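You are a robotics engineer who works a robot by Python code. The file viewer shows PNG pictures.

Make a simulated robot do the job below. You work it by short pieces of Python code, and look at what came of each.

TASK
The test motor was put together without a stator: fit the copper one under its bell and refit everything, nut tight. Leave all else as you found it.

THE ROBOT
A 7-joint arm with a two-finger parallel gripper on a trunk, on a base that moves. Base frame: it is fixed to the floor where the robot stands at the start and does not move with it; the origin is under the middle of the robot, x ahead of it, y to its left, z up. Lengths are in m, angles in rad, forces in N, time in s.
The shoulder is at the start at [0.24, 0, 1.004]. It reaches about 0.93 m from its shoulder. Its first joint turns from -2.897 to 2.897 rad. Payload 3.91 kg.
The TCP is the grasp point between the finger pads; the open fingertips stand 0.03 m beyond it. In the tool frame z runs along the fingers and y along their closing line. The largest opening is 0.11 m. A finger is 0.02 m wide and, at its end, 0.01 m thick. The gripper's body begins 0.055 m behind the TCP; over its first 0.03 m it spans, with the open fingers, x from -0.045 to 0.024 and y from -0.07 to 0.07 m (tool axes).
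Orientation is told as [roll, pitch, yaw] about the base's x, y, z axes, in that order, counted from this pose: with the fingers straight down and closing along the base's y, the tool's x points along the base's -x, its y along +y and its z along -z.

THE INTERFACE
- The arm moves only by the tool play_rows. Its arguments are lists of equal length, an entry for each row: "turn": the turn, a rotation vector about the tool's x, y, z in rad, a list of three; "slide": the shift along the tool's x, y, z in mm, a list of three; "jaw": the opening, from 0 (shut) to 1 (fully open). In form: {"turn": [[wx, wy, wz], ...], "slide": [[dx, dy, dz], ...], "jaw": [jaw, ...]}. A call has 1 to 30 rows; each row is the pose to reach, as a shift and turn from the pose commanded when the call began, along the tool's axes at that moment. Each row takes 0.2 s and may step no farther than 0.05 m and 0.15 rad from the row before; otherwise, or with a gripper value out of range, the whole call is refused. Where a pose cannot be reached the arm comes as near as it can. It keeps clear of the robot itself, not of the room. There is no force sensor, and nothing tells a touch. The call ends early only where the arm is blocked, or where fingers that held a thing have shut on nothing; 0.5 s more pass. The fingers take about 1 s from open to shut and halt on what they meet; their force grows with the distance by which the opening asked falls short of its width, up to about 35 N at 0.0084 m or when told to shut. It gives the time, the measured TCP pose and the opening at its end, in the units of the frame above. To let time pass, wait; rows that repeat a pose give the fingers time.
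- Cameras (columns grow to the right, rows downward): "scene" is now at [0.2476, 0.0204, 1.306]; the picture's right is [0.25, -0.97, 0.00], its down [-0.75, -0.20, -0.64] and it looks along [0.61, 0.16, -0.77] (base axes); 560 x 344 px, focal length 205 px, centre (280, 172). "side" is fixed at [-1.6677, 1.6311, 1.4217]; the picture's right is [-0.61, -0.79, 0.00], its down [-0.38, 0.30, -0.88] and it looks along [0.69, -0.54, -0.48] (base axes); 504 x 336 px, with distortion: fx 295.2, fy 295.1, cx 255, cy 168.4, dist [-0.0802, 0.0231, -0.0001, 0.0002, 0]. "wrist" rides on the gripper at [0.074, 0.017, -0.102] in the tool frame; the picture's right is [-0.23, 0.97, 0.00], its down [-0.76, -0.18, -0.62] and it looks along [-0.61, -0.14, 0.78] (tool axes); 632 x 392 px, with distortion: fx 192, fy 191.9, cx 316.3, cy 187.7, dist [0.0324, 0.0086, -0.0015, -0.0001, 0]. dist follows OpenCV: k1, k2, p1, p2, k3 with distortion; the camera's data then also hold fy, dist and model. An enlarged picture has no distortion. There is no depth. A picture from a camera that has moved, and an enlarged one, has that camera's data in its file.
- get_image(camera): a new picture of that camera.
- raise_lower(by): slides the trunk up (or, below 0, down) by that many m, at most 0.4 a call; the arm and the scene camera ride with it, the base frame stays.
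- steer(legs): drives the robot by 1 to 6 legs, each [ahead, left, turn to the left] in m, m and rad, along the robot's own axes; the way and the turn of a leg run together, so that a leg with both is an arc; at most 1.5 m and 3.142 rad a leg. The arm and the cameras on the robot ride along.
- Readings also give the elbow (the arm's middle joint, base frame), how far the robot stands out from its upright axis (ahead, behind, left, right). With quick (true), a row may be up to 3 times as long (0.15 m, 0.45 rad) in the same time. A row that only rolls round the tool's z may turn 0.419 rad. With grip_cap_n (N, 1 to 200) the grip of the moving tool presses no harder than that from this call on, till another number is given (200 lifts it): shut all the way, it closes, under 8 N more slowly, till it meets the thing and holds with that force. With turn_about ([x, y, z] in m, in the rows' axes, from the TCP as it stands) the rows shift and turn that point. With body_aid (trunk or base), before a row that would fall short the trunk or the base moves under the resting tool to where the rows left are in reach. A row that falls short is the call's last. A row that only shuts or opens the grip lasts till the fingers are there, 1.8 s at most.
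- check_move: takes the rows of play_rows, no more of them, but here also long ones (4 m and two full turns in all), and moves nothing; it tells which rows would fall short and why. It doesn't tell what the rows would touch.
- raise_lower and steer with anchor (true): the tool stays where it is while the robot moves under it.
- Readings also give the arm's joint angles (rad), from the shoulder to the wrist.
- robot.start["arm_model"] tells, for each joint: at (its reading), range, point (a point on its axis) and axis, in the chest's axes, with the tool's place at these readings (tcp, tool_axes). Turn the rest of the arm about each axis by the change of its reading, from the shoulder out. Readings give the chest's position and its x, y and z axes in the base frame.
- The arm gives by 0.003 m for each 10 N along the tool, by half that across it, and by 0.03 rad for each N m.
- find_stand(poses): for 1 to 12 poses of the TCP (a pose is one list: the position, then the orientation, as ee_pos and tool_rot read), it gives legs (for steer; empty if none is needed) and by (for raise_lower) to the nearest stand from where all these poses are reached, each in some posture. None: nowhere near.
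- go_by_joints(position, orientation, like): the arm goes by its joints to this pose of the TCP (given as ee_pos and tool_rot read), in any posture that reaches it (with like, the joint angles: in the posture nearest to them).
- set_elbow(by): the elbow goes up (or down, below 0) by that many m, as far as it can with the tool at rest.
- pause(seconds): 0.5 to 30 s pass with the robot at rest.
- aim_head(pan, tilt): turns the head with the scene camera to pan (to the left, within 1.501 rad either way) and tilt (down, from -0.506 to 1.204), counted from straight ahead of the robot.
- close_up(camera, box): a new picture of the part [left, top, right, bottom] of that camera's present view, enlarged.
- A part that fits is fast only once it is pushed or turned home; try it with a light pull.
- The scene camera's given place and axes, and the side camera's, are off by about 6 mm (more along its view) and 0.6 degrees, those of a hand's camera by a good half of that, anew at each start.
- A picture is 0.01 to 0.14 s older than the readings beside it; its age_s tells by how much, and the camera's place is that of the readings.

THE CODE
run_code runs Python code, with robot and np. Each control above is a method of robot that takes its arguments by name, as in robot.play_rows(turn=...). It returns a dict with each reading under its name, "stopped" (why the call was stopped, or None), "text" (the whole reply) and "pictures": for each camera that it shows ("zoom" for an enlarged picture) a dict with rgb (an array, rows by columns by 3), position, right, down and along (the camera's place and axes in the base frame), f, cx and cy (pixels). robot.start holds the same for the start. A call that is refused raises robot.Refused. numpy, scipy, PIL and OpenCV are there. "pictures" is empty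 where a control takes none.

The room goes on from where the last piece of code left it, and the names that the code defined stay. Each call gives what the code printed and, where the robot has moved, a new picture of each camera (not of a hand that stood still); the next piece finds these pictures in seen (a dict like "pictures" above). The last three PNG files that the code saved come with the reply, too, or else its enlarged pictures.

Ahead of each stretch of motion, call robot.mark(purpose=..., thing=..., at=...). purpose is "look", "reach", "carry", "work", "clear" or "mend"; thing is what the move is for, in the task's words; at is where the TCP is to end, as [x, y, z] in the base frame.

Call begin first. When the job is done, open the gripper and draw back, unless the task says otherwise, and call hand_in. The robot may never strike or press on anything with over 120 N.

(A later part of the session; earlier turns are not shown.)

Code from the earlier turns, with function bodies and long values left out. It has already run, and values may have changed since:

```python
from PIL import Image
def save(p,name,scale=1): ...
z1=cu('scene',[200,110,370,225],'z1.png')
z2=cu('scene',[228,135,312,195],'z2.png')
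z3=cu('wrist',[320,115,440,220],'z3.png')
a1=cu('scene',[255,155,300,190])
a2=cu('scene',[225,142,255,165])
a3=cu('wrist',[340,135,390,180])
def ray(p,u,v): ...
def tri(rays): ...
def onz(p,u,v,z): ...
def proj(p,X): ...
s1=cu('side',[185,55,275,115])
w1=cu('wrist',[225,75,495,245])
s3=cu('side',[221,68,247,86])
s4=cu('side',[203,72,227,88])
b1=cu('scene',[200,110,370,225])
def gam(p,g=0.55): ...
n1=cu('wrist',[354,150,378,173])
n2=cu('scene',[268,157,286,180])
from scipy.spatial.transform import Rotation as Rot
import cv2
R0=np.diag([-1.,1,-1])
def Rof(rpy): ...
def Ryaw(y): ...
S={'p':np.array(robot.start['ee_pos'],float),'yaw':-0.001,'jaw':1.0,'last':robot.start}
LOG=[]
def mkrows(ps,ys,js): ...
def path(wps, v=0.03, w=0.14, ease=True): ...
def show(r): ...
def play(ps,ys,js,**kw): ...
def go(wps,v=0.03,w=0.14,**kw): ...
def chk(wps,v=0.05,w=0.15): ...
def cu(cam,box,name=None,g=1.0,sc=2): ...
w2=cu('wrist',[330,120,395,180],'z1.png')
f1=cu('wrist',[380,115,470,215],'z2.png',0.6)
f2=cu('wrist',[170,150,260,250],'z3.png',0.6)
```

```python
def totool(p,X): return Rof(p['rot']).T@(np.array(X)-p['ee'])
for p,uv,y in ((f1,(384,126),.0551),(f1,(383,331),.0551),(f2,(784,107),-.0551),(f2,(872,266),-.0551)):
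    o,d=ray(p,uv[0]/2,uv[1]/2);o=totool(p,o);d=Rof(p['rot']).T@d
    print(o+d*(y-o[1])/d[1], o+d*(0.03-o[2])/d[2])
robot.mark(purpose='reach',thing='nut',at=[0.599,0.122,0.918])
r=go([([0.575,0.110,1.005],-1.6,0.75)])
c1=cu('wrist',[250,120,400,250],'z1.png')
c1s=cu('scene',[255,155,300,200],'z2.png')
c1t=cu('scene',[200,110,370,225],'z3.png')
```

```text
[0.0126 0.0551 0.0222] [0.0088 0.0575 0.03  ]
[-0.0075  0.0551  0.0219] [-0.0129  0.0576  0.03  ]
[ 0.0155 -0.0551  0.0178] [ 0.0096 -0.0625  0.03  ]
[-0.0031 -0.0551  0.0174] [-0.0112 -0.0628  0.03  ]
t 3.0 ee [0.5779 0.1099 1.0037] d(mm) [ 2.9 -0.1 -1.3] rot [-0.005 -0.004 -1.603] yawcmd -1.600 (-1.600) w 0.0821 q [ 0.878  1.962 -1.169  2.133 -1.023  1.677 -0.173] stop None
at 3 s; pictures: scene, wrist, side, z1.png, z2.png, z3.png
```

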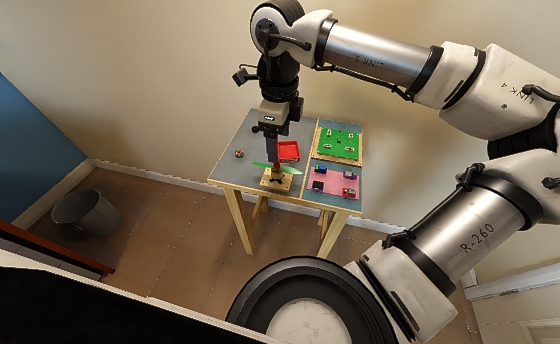

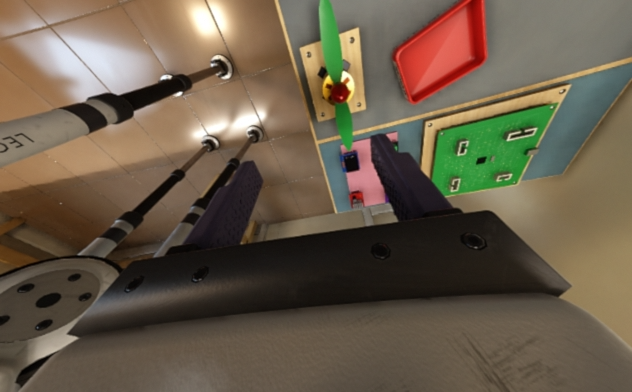

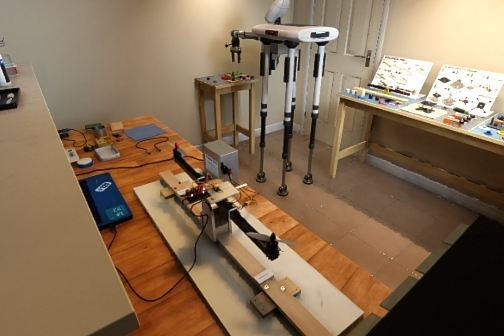

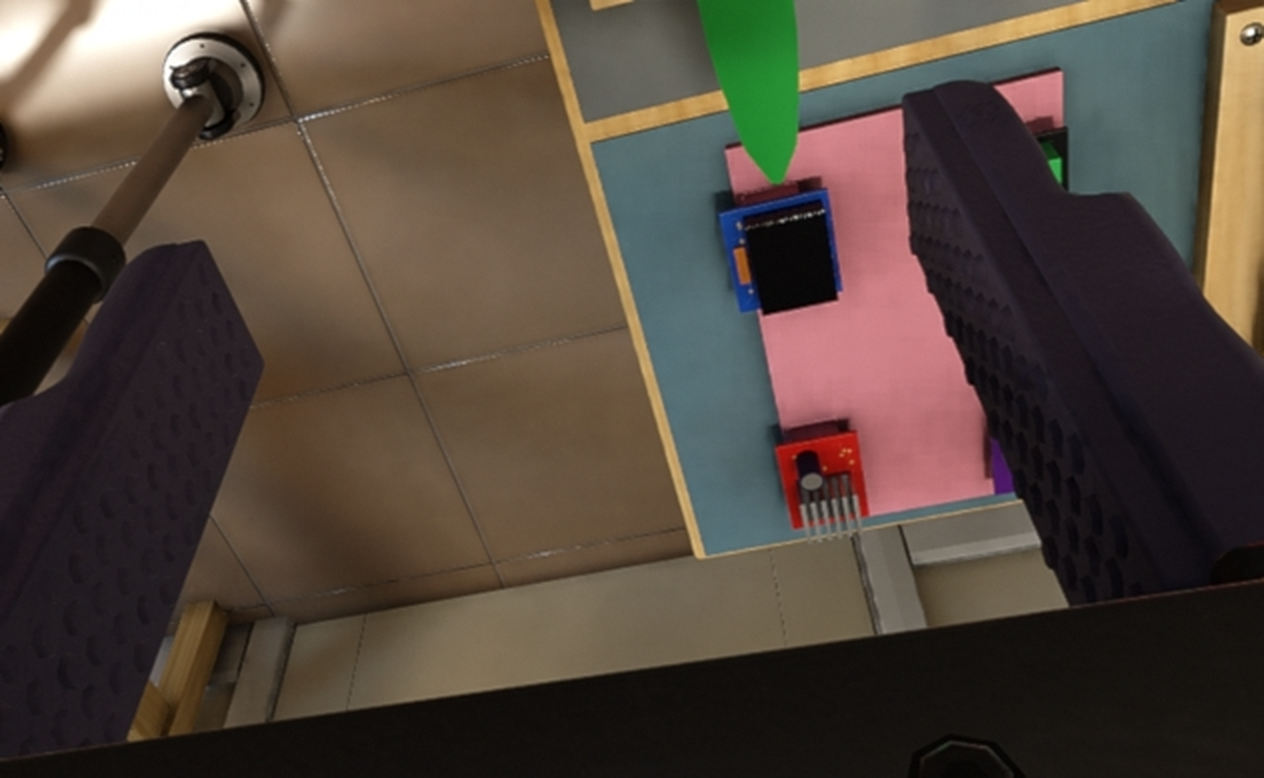

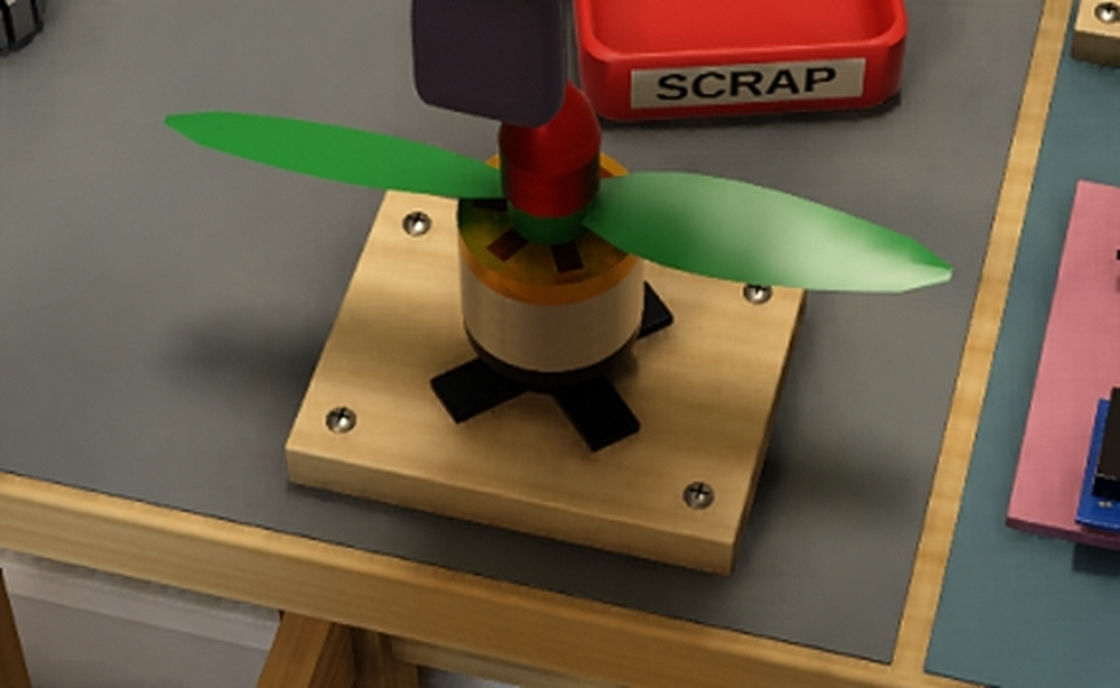

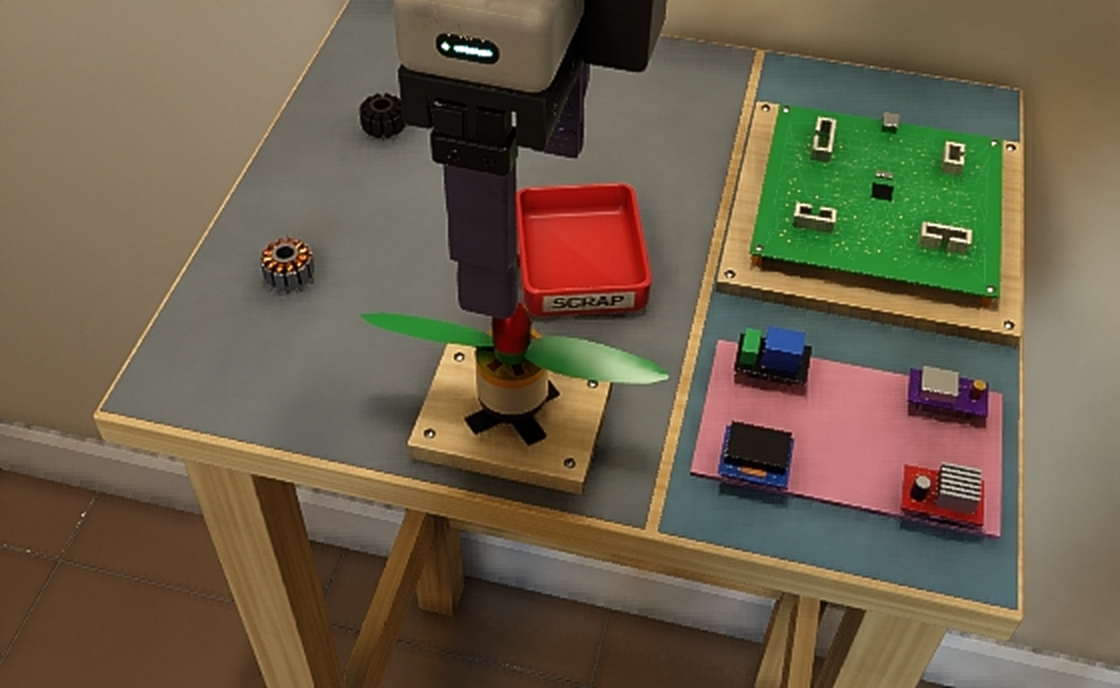

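```python
c2=cu('wrist',[290,20,380,128],'z1.png')
c3=cu('wrist',[410,70,590,210],'z2.png')
c4=cu('scene',[305,120,370,172],'z3.png')
print(r['text'])
print(totool(c2,c2['position']),totool(w2,w2['position']))
```

```text
time: 3.0
ee_pos: [0.5779, 0.1099, 1.0037]
tool_rot: [-0.005, -0.004, -1.603]
width: 0.0821
joint angles: [0.878, 1.962, -1.169, 2.133, -1.023, 1.677, -0.173]
elbow: [0.4754, -0.23, 1.1519]
joints allow a turn about the tool's z of: [3.316, -2.967]
trunk travel left (down, up): [-0.519, 0.163]
robot x, y, heading: [-0.0033, -0.0038, 0.001]
stands out: [0.633, 0.34, 0.34, 0.34]
chest position: [0.1402, 0.0008, 1.0034]
chest axes: [[1.0, 0.0, 0.0001], [0.0, 1.0, 0.0], [-0.0001, 0.0, 1.0]]
head pan, tilt: [0.257, 0.881]
[ 0.0737  0.016  -0.101 ] [ 0.0731  0.0175 -0.1014]
at 3 s; pictures: z1.png, z2.png, z3.png
```

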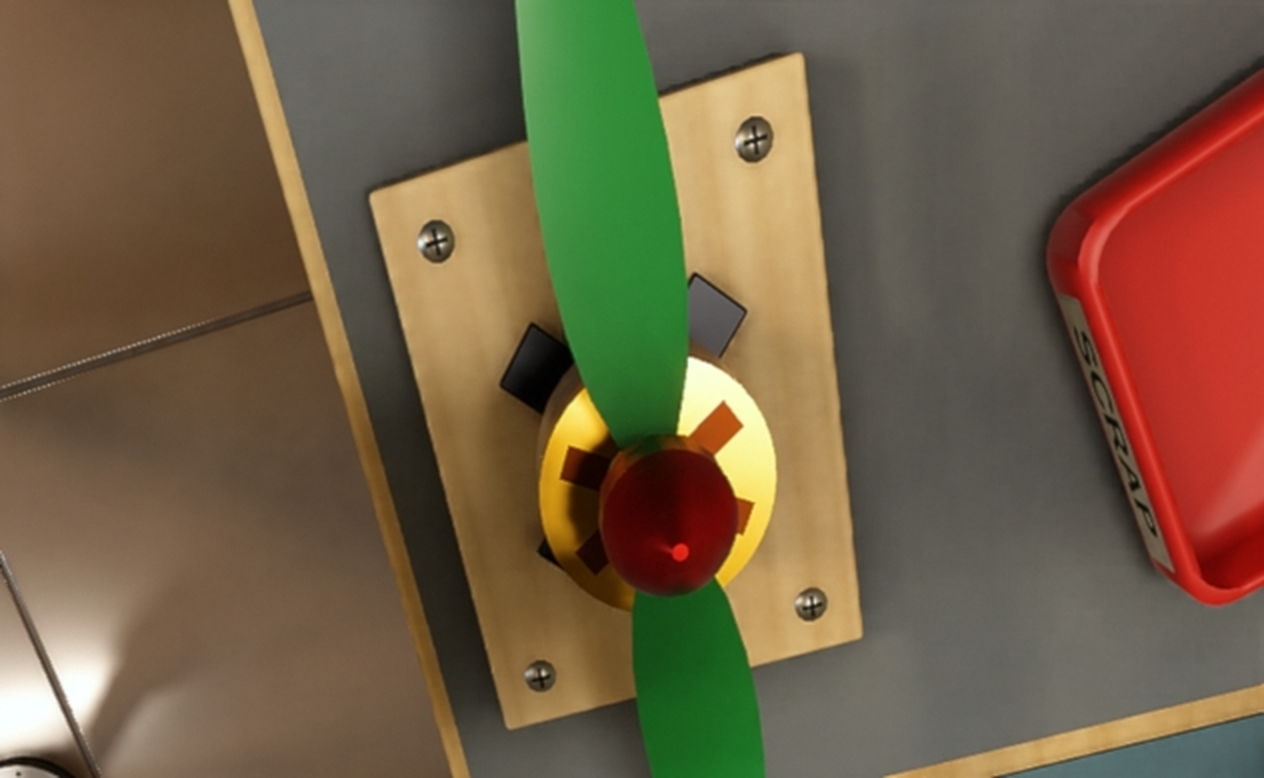

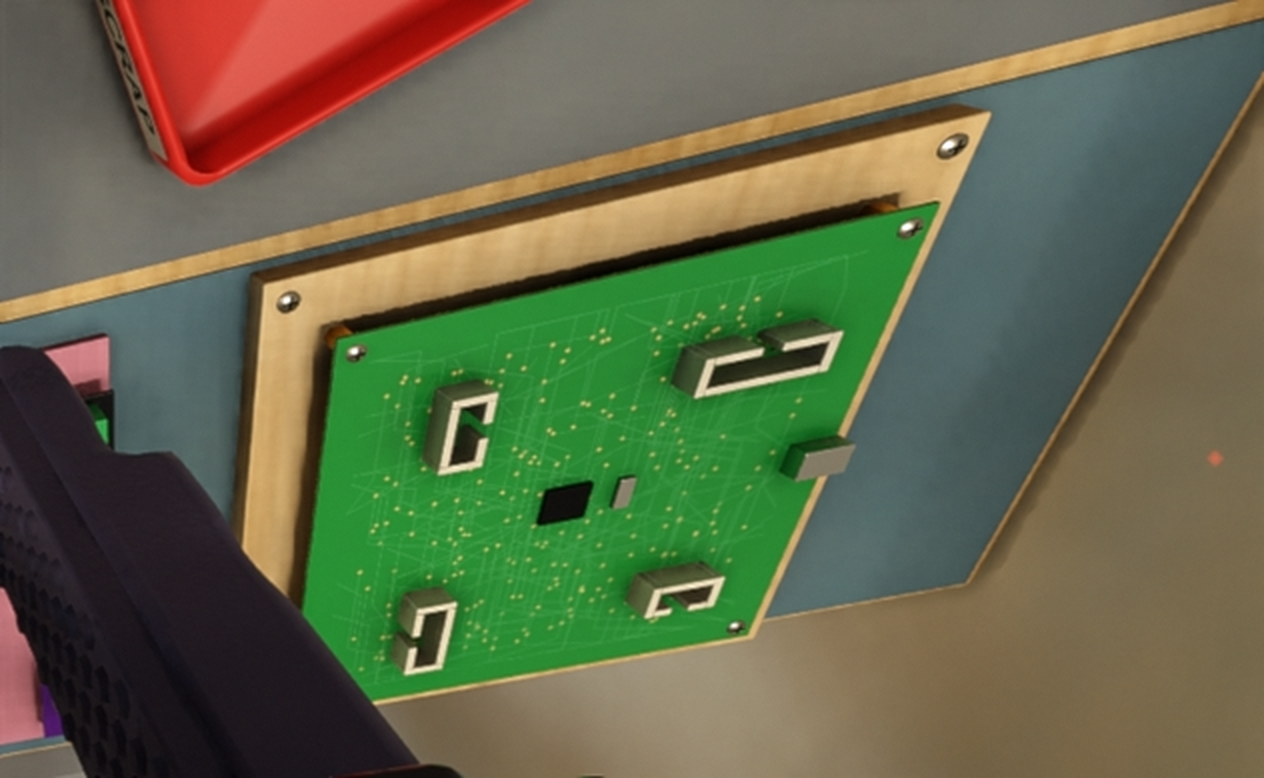

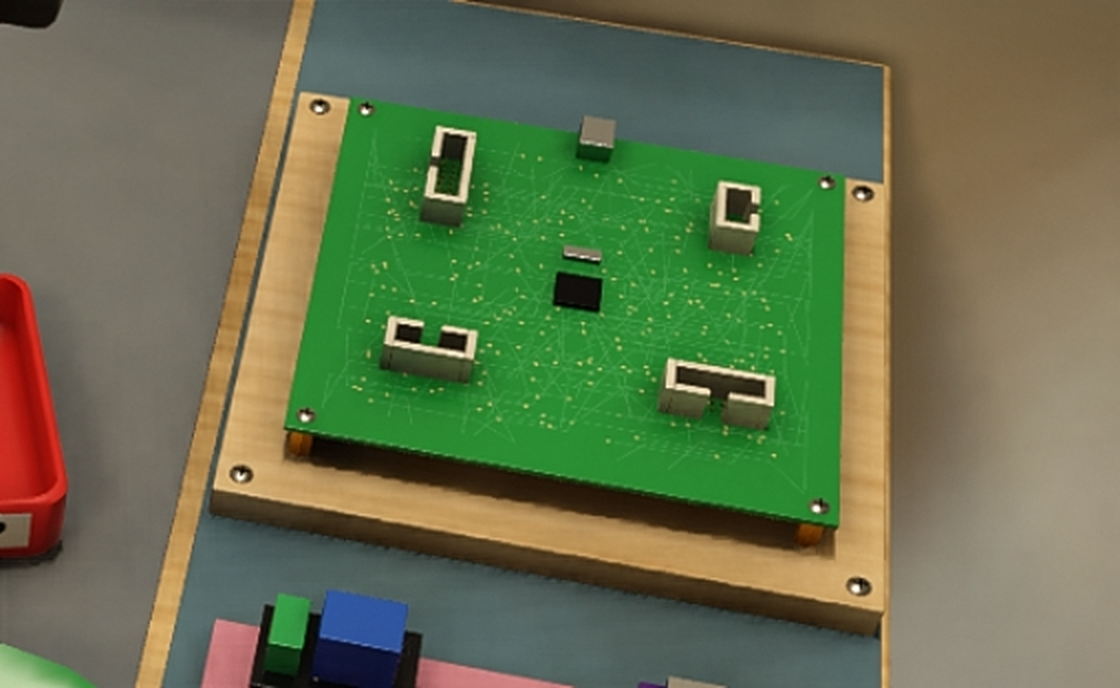

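```python
print('tip',tri([ray(a3,687/2,609/2),ray(c2,680/2,552/2)]))
print('fl',tri([ray(w2,828/2,176/2),ray(c2,436/2,241/2)]))
r=go([([0.594,0.120,0.972],-3.1,0.55)])
d1=cu('wrist',[260,50,400,160],'z1.png')
d2=cu('scene',[250,125,305,200],'z2.png',0.7)
d3=cu('wrist',[250,120,400,250],'z3.png',0.6)
```

```text
tip (array([0.6082, 0.1256, 0.8959]), [0.0018404819197563723, 0.0018404819197563305])
fl (array([0.5816, 0.1622, 0.8166]), [0.0014968895062585643, 0.0014968895062584951])
t 5.7 ee [0.5951 0.1218 0.9711] d(mm) [ 1.1  1.8 -0.9] rot [-0.003 -0.006 -3.102] yawcmd -3.100 (-3.100) w 0.0618 q [ 0.836  1.944 -1.274  2.121 -1.094  1.611  1.312] stop None
at 6 s; pictures: scene, wrist, side, z1.png, z2.png, z3.png
```

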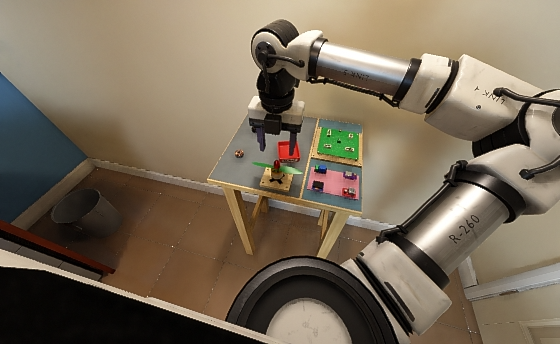

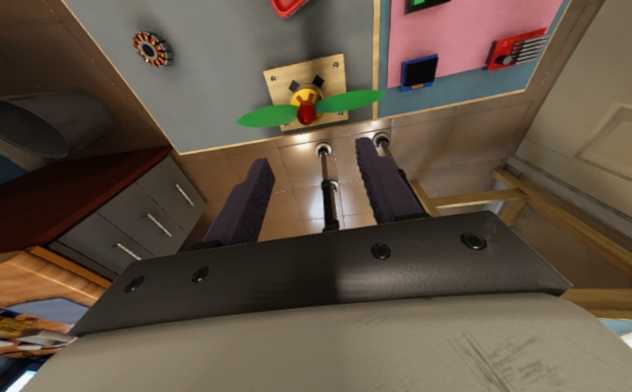

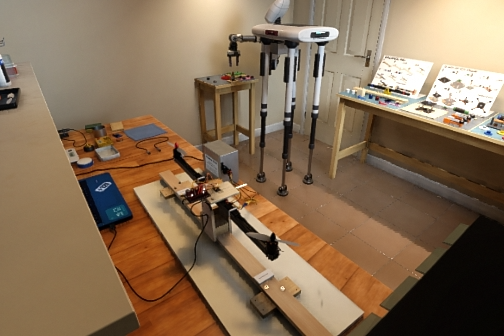

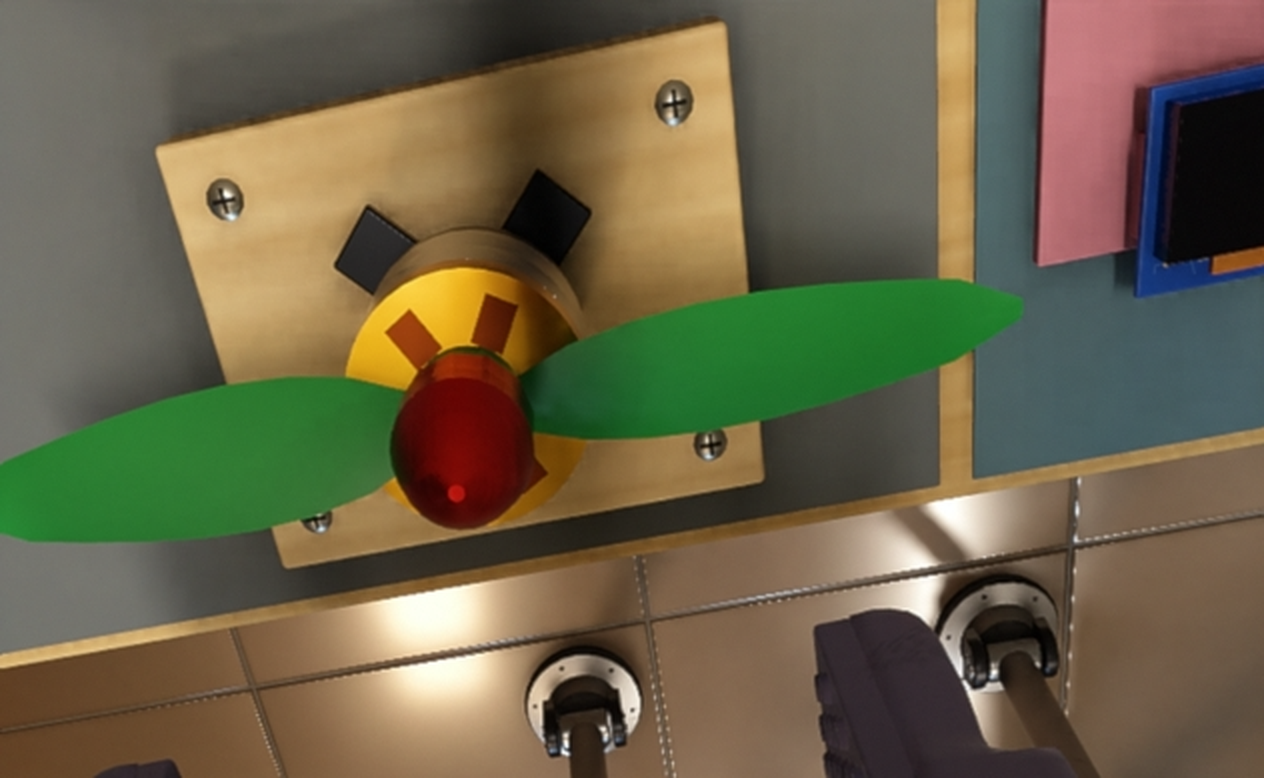

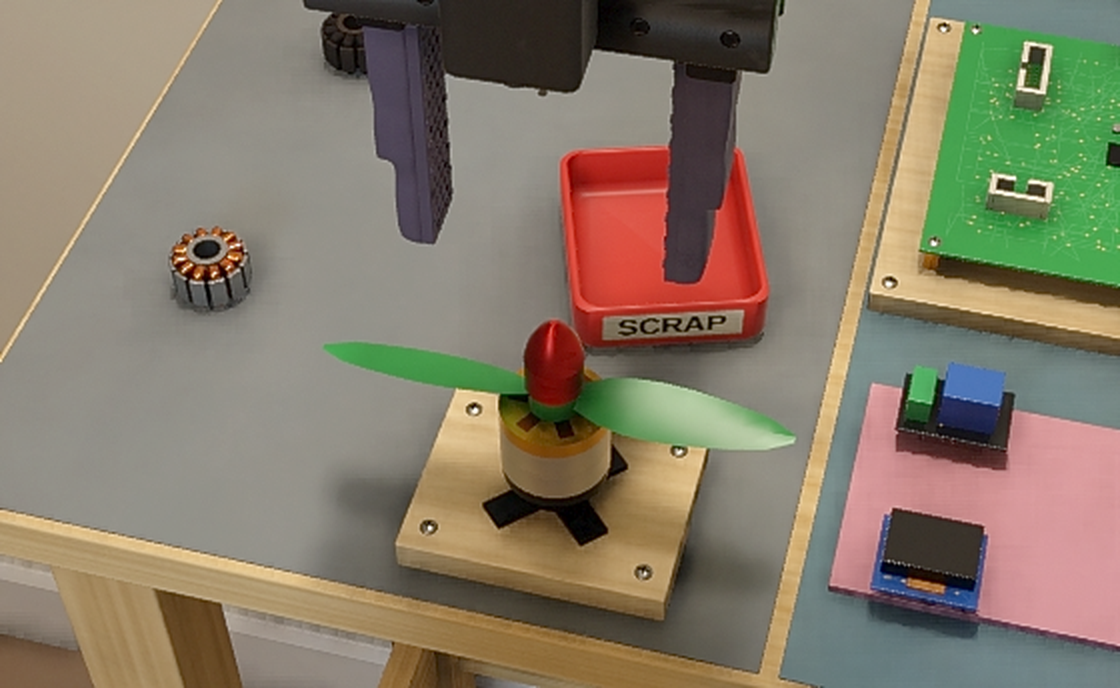

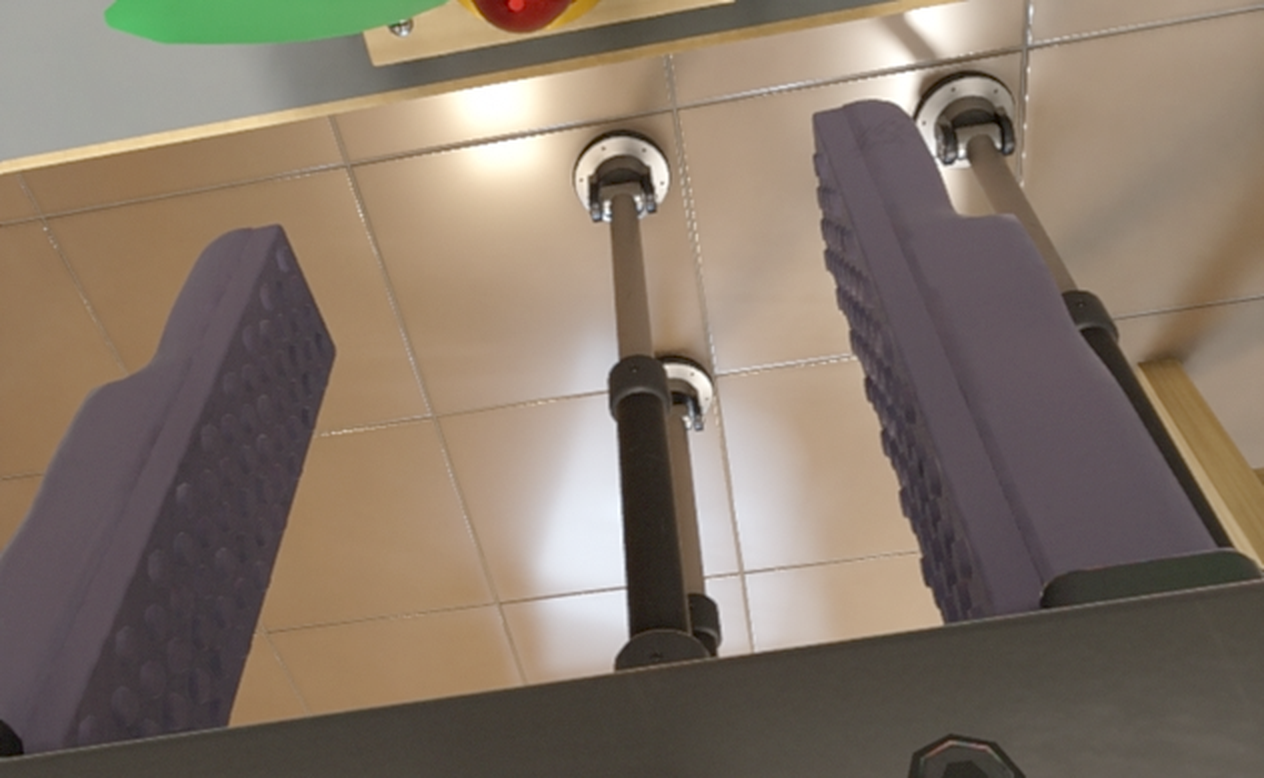

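```python
d4=cu('wrist',[115,20,195,80],'z1.png')
d5=cu('wrist',[160,90,290,170],'z2.png')
d6=cu('wrist',[380,0,580,110],'z3.png')
print(totool(d1,d1['position']))
print(seen['scene']['position'],seen['scene']['along'])
```

```text
[ 0.0737  0.0182 -0.1016]
[0.2478 0.0204 1.3058] [ 0.6148  0.1619 -0.7719]
at 6 s; pictures: z1.png, z2.png, z3.png
```

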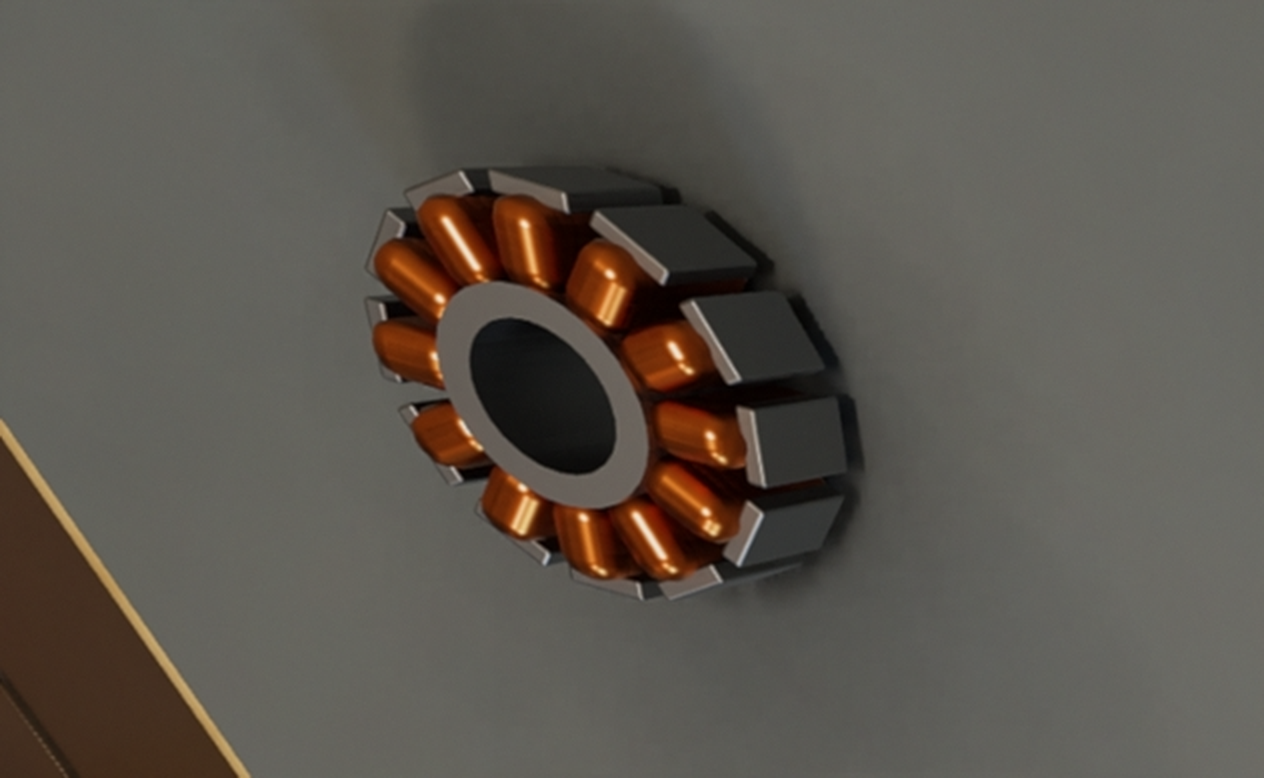

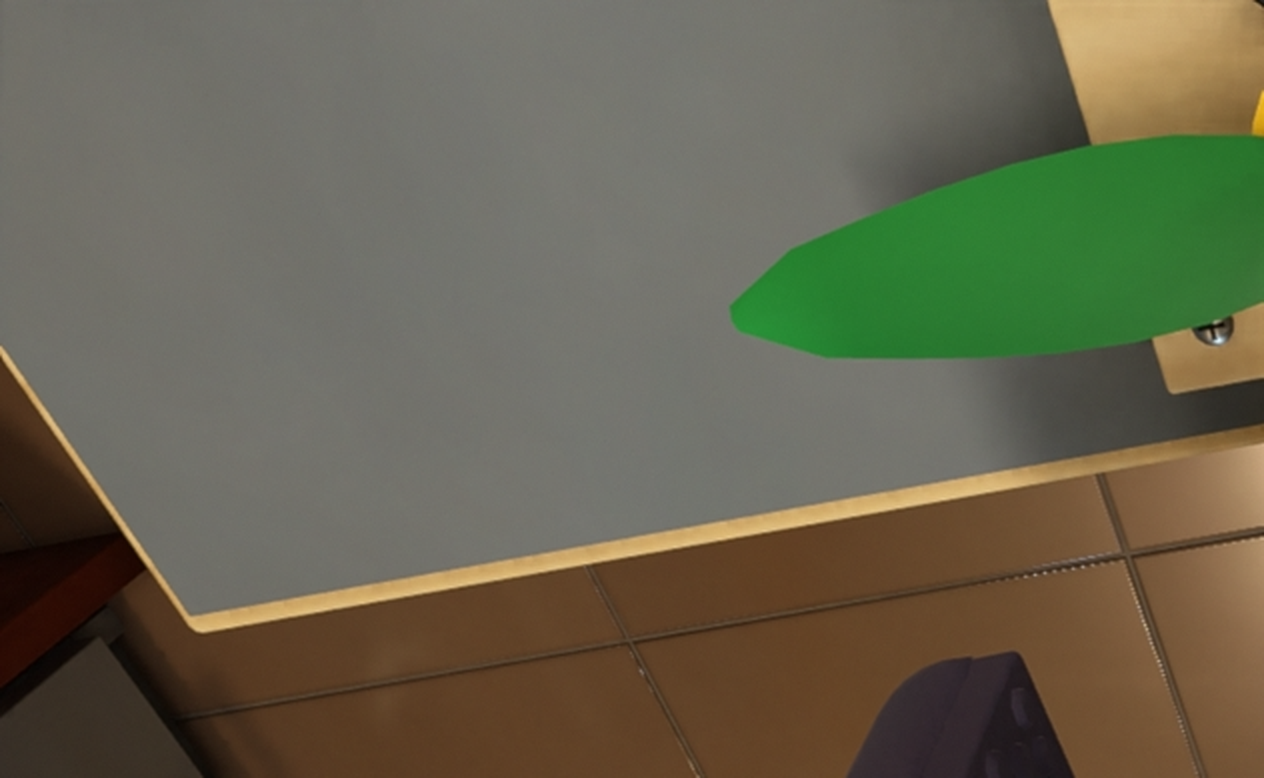

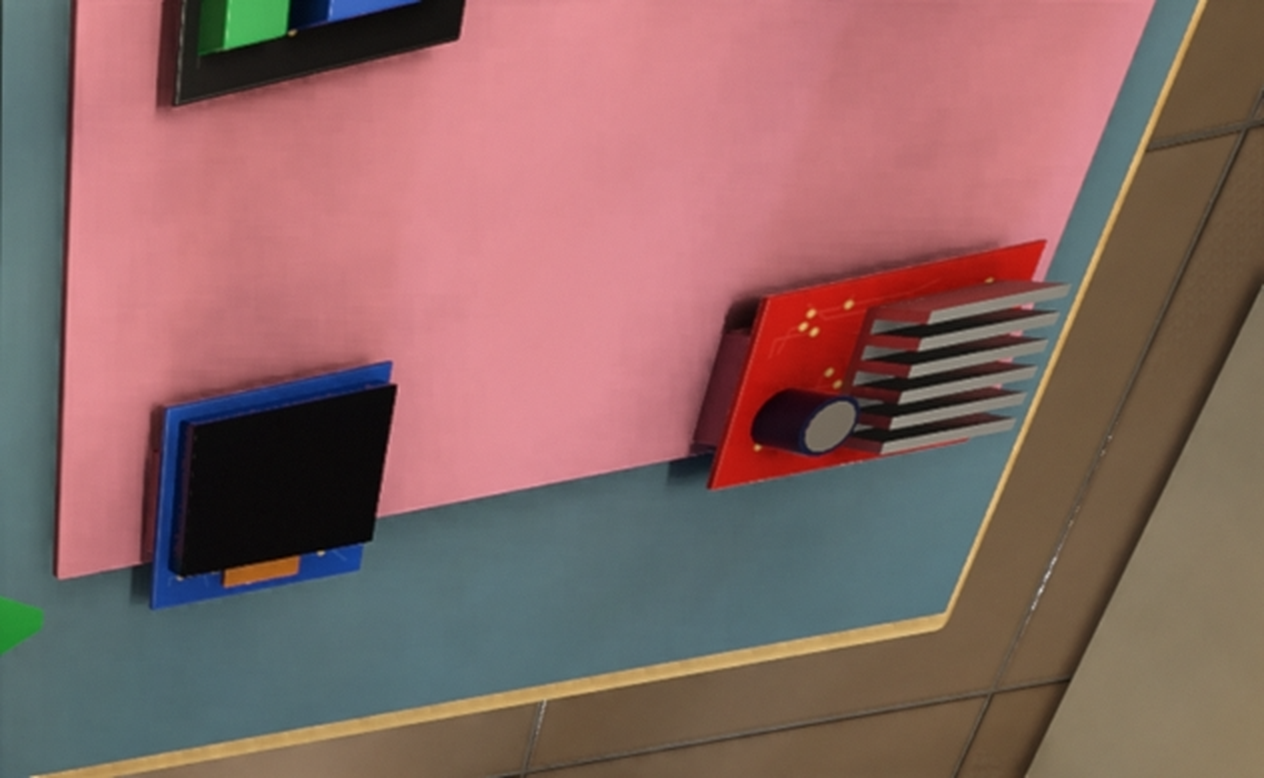

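```python
from scipy.optimize import least_squares
OBS=[]
def ob(p,sig=1.5,**k):
    for n,uv in k.items(): OBS.append((p,n,np.array(uv)/2.,sig/2))
ob(a1,FL=(278,540),FR=(739,637),BL=(375,287),BR=(815,375));ob(a1,3,tip=(547,103),PR=(1064,353),PL=(53,156))
ob(w2,FR=(354,274),FL=(828,176),tip=(707,650),DFL=(62,179),DFR=(21,187));ob(w2,3,PR=(146,628))
ob(c2,FL=(436,241),BL=(754,139),FR=(540,676),BR=(811,604),tip=(680,552))
ob(d1,BL=(225,200),BR=(674,103),FR=(710,443),FL=(317,518),tip=(456,493),DFL=(940,486),DFR=(973,479));ob(d1,3,PR=(1022,307))
ob(a2,2,ST=(530,306));ob(d4,2,ST=(543,395))
ob(w1,TFL=(1161,110),TFR=(85,345),W1=(491,568),P1=(473,603));ob(b1,TFL=(102,412),TFR=(1018,608),CAP=(922,482));ob(d5,TFL=(191,616));ob(d5,3,PL=(732,318));ob(d6,TFR=(946,613),CAP=(831,425))
ob(c1,TFR=(706,553),DFL=(583,122),DFR=(592,143),CAP=(811,481));ob(c1s,DFL=(891,662),DFR=(926,671))
ob(c3,W1=(288,301),W2=(953,146),P1=(356,353),P3=(736,627));ob(c4,W1=(240,474),W2=(319,106),W3=(858,586),P1=(305,415),P3=(826,183));ob(f2,W3=(1057,459),CAP=(1023,147))
ob(s3,2,tip=(470,164),FL=(425,466),FR=(622,434),BL=(331,435));ob(s4,2,ST=(500,352),TFL=(531,517))
# finger pad corners: (picture, uv, sx, sy, width)
FOB=[(f1,(384,126),1,1,.1102),(f1,(383,331),-1,1,.1102),(f2,(784,107),1,-1,.1102),(f2,(872,266),-1,-1,.1102),
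     (c1,(903,95),1,1,.0823),(c1,(204,239),1,-1,.0823),(c1,(264,362),-1,-1,.0823),(d3,(812,113),1,1,.0612),(d3,(280,223),1,-1,.0612),(d3,(337,351),-1,-1,.0612)]
def camR(p):
    R=np.array([p['right'],p['down'],p['along']]).T;u,s,vt=np.linalg.svd(R);return u@vt
W=[w2,c2,d1]
CT=np.array([0.074,0.017,-0.102]);CT=(CT+np.mean([totool(p,p['position']) for p in W],0))/2
CR=Rot.from_matrix([Rof(p['rot']).T@camR(p) for p in W]).mean().as_matrix()
def key(p): return (p['cam'],)+tuple(np.round(p['position'],4))
CAL={'wrist':np.zeros(6),'scene':np.zeros(6),'side':np.zeros(6)};VW={}
def corr(p,c):
    R=camR(p);return np.array(p['position'])+R@c[:3],R@Rot.from_rotvec(c[3:]).as_matrix()
def fix(p):
    o,R=corr(p,CAL[p['cam']]+VW.get(key(p),0));q=dict(p);q['position']=o;q['right'],q['down'],q['along']=R.T;return q
PT={}
def BA(vs=(0.0004,0.0015)):
    names=sorted({o[1] for o in OBS});views=sorted({key(o[0]) for o in OBS if o[0]['cam']=='wrist'})
    X0=[PT.get(n,tri([ray(o[0],*o[2]) for o in OBS if o[1]==n])[0]) for n in names]
    x0=np.r_[np.zeros(18),0.01,0.03,0,np.zeros(6*len(views)),np.ravel(X0)]
    RC={id(o[0]):camR(o[0]) for o in OBS}
    def un(x): return dict(zip(('wrist','scene','side'),x[:18].reshape(3,6))),x[18:21],dict(zip(views,x[21:21+6*len(views)].reshape(-1,6))),dict(zip(names,x[21+6*len(views):].reshape(-1,3)))
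    def res(x):
        C,F,V,P=un(x);out=[];cache={}
        for p,n,uv,s in OBS:
            if id(p) not in cache:
                c=C[p['cam']]+V.get(key(p),0);R=RC[id(p)];cache[id(p)]=(p['position']+R@c[:3],R@cv2.Rodrigues(c[3:])[0])
            o,R=cache[id(p)];q=R.T@(P[n]-o);out+=list((np.array([p['cx'],p['cy']])+p['f']*q[:2]/q[2]-uv)/s)
        c=C['wrist'];o=CT+CR@c[:3];R=CR@cv2.Rodrigues(c[3:])[0]
        for p,uv,sx,sy,w in FOB:
            q=R.T@(np.array([sx*F[0],sy*(w/2+F[2]),F[1]])-o);out+=list((np.array([p['cx'],p['cy']])+p['f']*q[:2]/q[2]-np.array(uv)/2)/2.5)
        out+=list(C['wrist']/([.003]*3+[.005]*3))+list(C['scene']/([.006]*3+[.01]*3))+list(C['side']/([.006]*3+[.01]*3))
        out+=[(F[0]-.01)/.001,(F[1]-.03)/.005,F[2]/.001]
        for v in V.values(): out+=list(v/([vs[0]]*3+[vs[1]]*3))
        for grp in (('FL','FR','BL','BR'),('TFL','TFR','DFL','DFR'),('W1','W2','W3')):
            z=np.array([P[n][2] for n in grp]);out+=list((z-z.mean())/.0002)
        out+=list((P['tip'][:2]-np.mean([P[n][:2] for n in ('FL','FR','BL','BR')],0))/.0005)
        return np.array(out)
    s=least_squares(res,x0,x_scale=0.001);C,F,V,P=un(s.x);CAL.update(C);VW.update(V);PT.update(P)
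    sd=un(np.sqrt(np.diag(np.linalg.inv(s.jac.T@s.jac))))
    print('rms',np.sqrt(np.mean(s.fun**2)),'max',np.abs(s.fun).max());print(C);print('finger',F,sd[1])
    for k in V: print(V[k])
    for n in names: print(n,P[n],sd[3][n])
    return s
sol=BA()
```

```text
rms 0.4671449558057569 max 1.6224921006344306
{'wrist': array([ 0.0029,  0.0014,  0.0049,  0.0048,  0.0001, -0.0058]), 'scene': array([-0.0045,  0.002 , -0.0083,  0.0006,  0.0064,  0.0035]), 'side': array([ 0.0004,  0.0005,  0.0009, -0.0058, -0.0001, -0.0062])}
finger [0.0098 0.0245 0.0012] [0.0002 0.0025 0.0004]
[-0.0001  0.0002  0.0001 -0.0008  0.     -0.0006]
[-0.0001  0.0001 -0.0005  0.0004 -0.0009  0.0005]
[ 0.0002 -0.0002  0.0004  0.0008  0.0006  0.0003]
BL [0.6342 0.1612 0.8181] [0.0005 0.0005 0.0025]
BR [0.6343 0.0892 0.8181] [0.0005 0.0004 0.0025]
CAP [ 0.6045 -0.0774  0.8305] [0.0006 0.0007 0.0025]
DFL [0.5624 0.0469 0.8052] [0.0004 0.0004 0.0025]
DFR [0.5625 0.0404 0.805 ] [0.0004 0.0004 0.0025]
FL [0.5822 0.1612 0.8182] [0.0004 0.0004 0.0025]
FR [0.5823 0.0892 0.818 ] [0.0004 0.0004 0.0025]
P1 [0.7454 0.0191 0.8272] [0.001  0.0007 0.0027]
P3 [ 0.8725 -0.1076  0.8262] [0.0017 0.0013 0.0028]
PL [0.6083 0.2015 0.8662] [0.0005 0.0006 0.0025]
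PR [0.6085 0.0492 0.8662] [0.0005 0.0005 0.0025]
ST [0.6785 0.2757 0.8237] [0.0007 0.0007 0.0025]
TFL [0.5622 0.3355 0.8052] [0.0007 0.0008 0.0025]
TFR [ 0.5627 -0.1284  0.8051] [0.0007 0.0009 0.0025]
W1 [0.7325 0.0322 0.8152] [0.0009 0.0007 0.0027]
W2 [0.8847 0.032  0.8152] [0.0016 0.001  0.0027]
W3 [ 0.7329 -0.1203  0.8152] [0.0013 0.001  0.0027]
tip [0.6084 0.1253 0.8979] [0.0004 0.0004 0.0025]
at 6 s; pictures: none, as the robot has not moved
```

```python
AX=np.array([0.6083,0.1252]);ZT=0.8052;FT=0.0245
def overlay(p,circs,name,g=0.7,sc=2):
    q=fix(p);im=np.array(Image.fromarray(gam(p,g)).resize((p['rgb'].shape[1]*sc,p['rgb'].shape[0]*sc),Image.LANCZOS))
    for c in circs:
        xy,z,rad=c[:3]
        for t in np.linspace(0,2*np.pi,48,endpoint=False):
            uv=proj(q,[xy[0]+rad*np.cos(t),xy[1]+rad*np.sin(t),z])*sc
            cv2.circle(im,(int(round(uv[0])),int(round(uv[1]))),1,(0,255,255),-1)
    Image.fromarray(im).save(name)
C=[(AX,0.869,0.009),(AX,0.880,0.009),(AX,0.861,0.0075),(AX,0.861,0.0175),(AX,0.834,0.0175)]
overlay(a3,C,'z1.png');overlay(n2,C,'z2.png')
ST=PT['ST'][:2]
overlay(d4,[(ST,0.8237,0.005),(ST,0.8237,0.0075),(ST,0.8215,0.0145),(ST,0.8075,0.0145)],'z3.png')
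```

```text
at 6 s; pictures: z1.png, z2.png, z3.png
```

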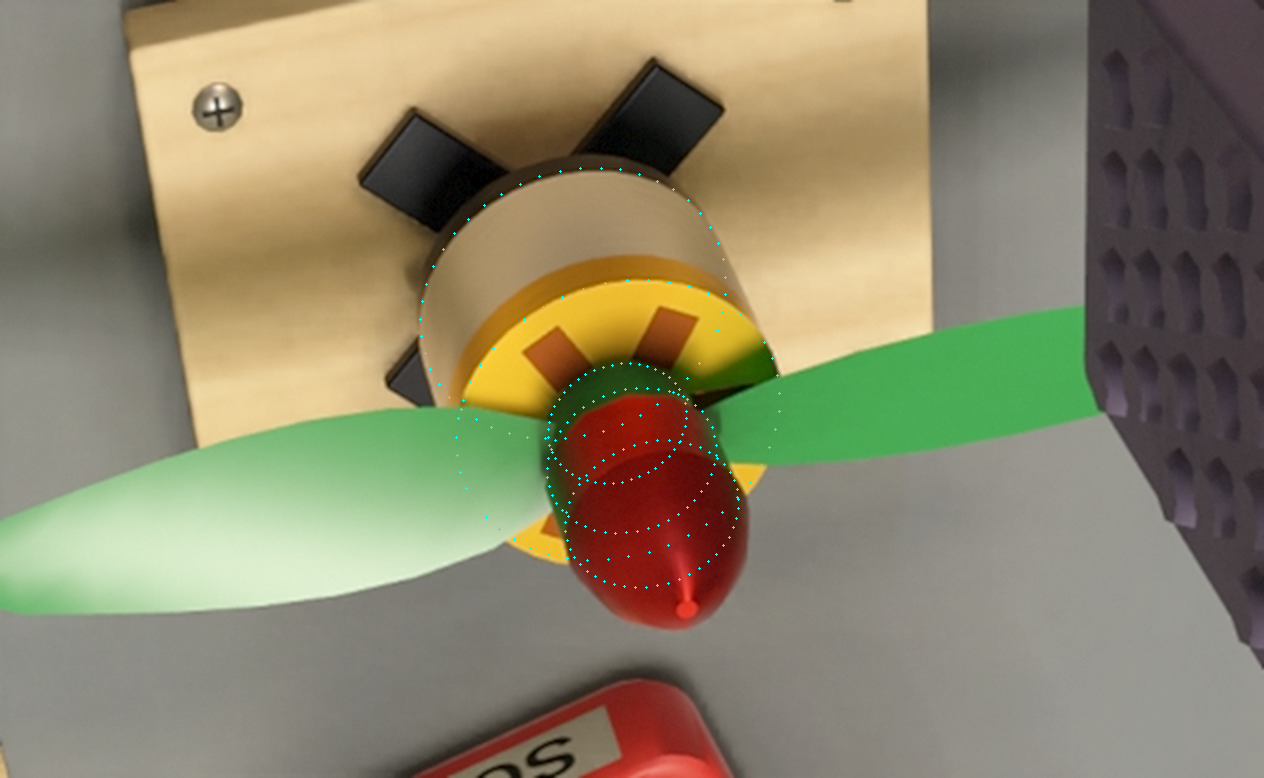

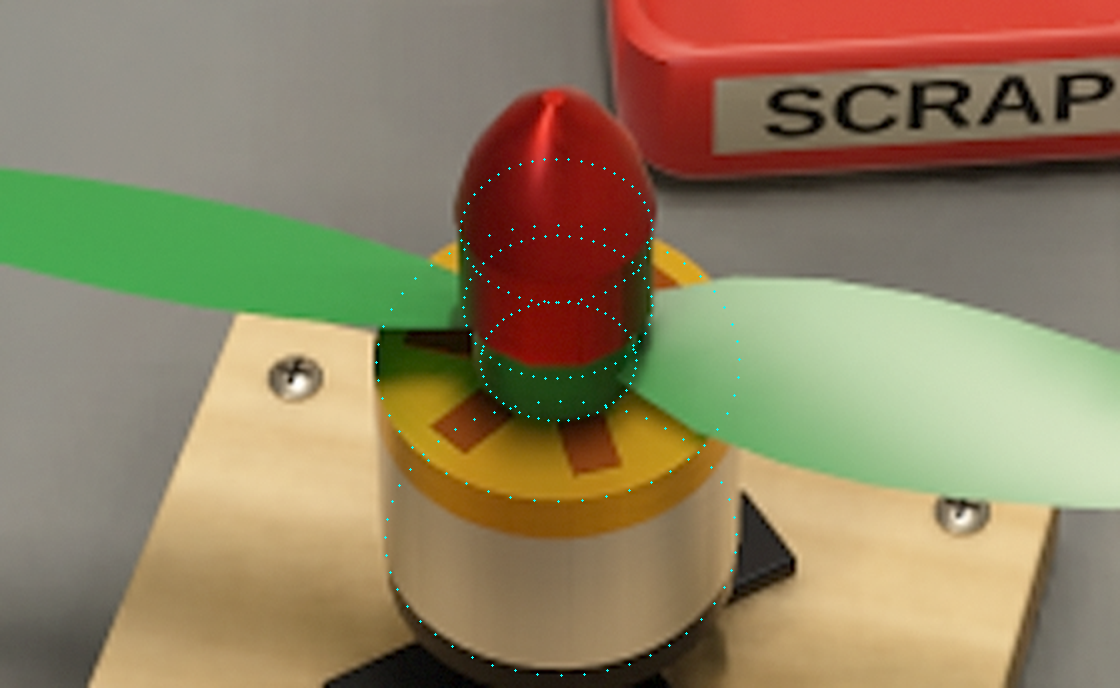

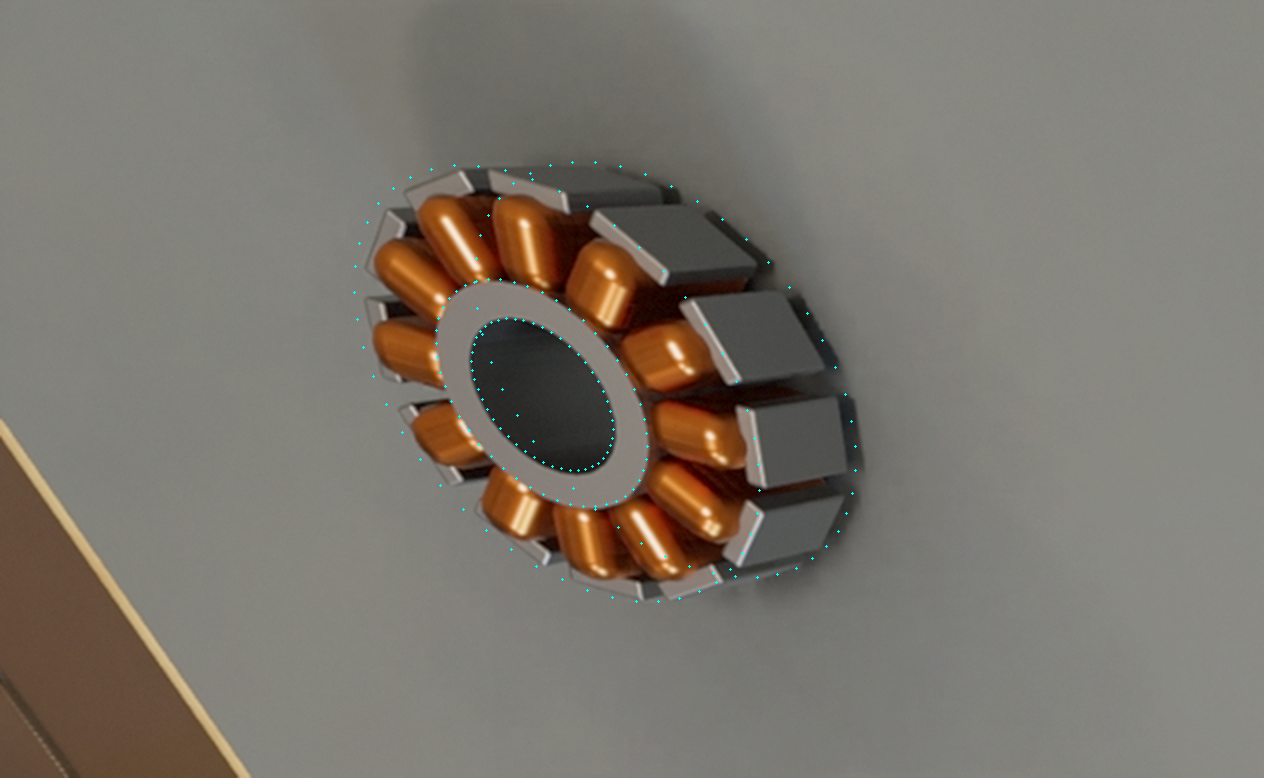

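```python
def mount():
    c=CAL['wrist'];return CT+CR@c[:3],CR@cv2.Rodrigues(c[3:])[0]
def tcp_of(q):
    o,R=mount();Rw=camR(q)@R.T;return q['position']-Rw@o,Rw
def rpy(Rw): return Rot.from_matrix(Rw@R0.T).as_euler('xyz')
for p in W:
    t,Rw=tcp_of(fix(p));print(t,(t-p['cmd'][0])*1000,(t-p['ee'])*1000,rpy(Rw),p['rot'])
print(mount())
AM=robot.start['arm_model']
def fk(r):
    q=np.array(r['joint angles'])-AM['at'];p=np.array(AM['tcp']);R=np.array(AM['tool_axes']).T
    for i in range(6,-1,-1):
        a=np.array(AM['axis'][i]);M=Rot.from_rotvec(a/np.linalg.norm(a)*q[i]).as_matrix();c=np.array(AM['point'][i]);p=c+M@(p-c);R=M@R
    A=np.array(r['chest axes']).T
    return np.array(r['chest position'])+A@p,A@R
for r_ in (robot.start,LOG[0][2],LOG[1][2]):
    p_,R_=fk(r_);print(p_,rpy(R_))
print(r['text'])
```

```text
[0.4779 0.0597 1.0832] [ 0.8458  0.3612 -0.2464] [ 0.8458  0.3612 -0.2464] [-0.0005 -0.     -0.0003] [-0.001  0.    -0.001]
[0.5766 0.1101 1.0035] [ 1.62    0.0541 -1.4947] [-1.28    0.1541 -0.1947] [-0.0054 -0.005  -1.6046] [-0.005 -0.004 -1.603]
[0.5951 0.1206 0.9705] [ 1.0958  0.6091 -1.5081] [-0.0042 -1.1909 -0.6081] [-0.0031 -0.0046 -3.1014] [-0.003 -0.006 -3.102]
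(array([ 0.0691,  0.019 , -0.0987]), array([[-0.2223, -0.7667, -0.6023],
       [ 0.975 , -0.173 , -0.1396],
       [ 0.0029, -0.6182,  0.786 ]]))
[0.4783 0.0609 1.0825] [ 0.0018  0.0014 -0.0014]
[0.5762 0.1114 1.0036] [-0.0036 -0.0028 -1.604 ]
[0.5954 0.1215 0.9701] [-0.0028 -0.0055 -3.1021]
time: 5.7
ee_pos: [0.5951, 0.1218, 0.9711]
tool_rot: [-0.003, -0.006, -3.102]
width: 0.0618
joint angles: [0.836, 1.944, -1.274, 2.121, -1.094, 1.611, 1.312]
elbow: [0.4871, -0.2235, 1.1447]
joints allow a turn about the tool's z of: [1.745, -4.363]
trunk travel left (down, up): [-0.519, 0.163]
robot x, y, heading: [-0.0033, -0.0038, 0.001]
stands out: [0.697, 0.34, 0.34, 0.34]
chest position: [0.1404, 0.0008, 1.0033]
chest axes: [[1.0, 0.0, -0.0001], [0.0, 1.0, 0.0], [0.0001, 0.0, 1.0]]
head pan, tilt: [0.257, 0.881]
at 6 s; pictures: none, as the robot has not moved
```

```python
S['p']=S['p']+np.array([1.2,0.4,-1.5])/1000
angs=[]
for uv in ((592,273),(680,278),(510,313),(459,377)):
    X=onz(fix(n1),uv[0]/2,uv[1]/2,0.870)[:2]-AX;angs.append(np.degrees(np.arctan2(X[1],X[0])));print(angs[-1],np.linalg.norm(X))
v=np.angle(np.mean(np.exp(1j*np.radians(angs)*12)))/12
flat=v+np.pi/12
cands=[flat+k*np.pi/6 for k in range(-12,0)]
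YN=min([c for c in cands if c>-4.72]);print('yaw',YN,np.degrees(v))
def at(xy,z): return [xy[0],xy[1],z]
robot.mark(purpose='reach',thing='nut',at=at(AX,0.8975))
r=go([(at(AX,0.932),YN+0.25,0.34),(at(AX,0.8975),YN,0.32,0.012)])
e1=cu('wrist',[240,80,380,210],'z1.png',0.7)
e2=cu('scene',[255,145,300,195],'z2.png',0.7)
e3=cu('side',[221,64,247,86],'z3.png',0.7)
```

```text
179.695986297244 0.008970971119581264
145.9568587871399 0.00904435132001502
-146.48709748054765 0.008799242735489632
-114.03416922629037 0.008931838001185148
yaw -4.42652920125507 1.3785588766691268
t 8.4 ee [0.6075 0.1247 0.8986] d(mm) [-0.8 -0.5  1.1] rot [0.004 0.002 1.855] yawcmd -4.427 (1.857) w 0.034 q [ 0.805  1.922 -1.468  2.164 -1.22   1.461  2.644] stop None
at 8 s; pictures: scene, wrist, side, z1.png, z2.png, z3.png
```

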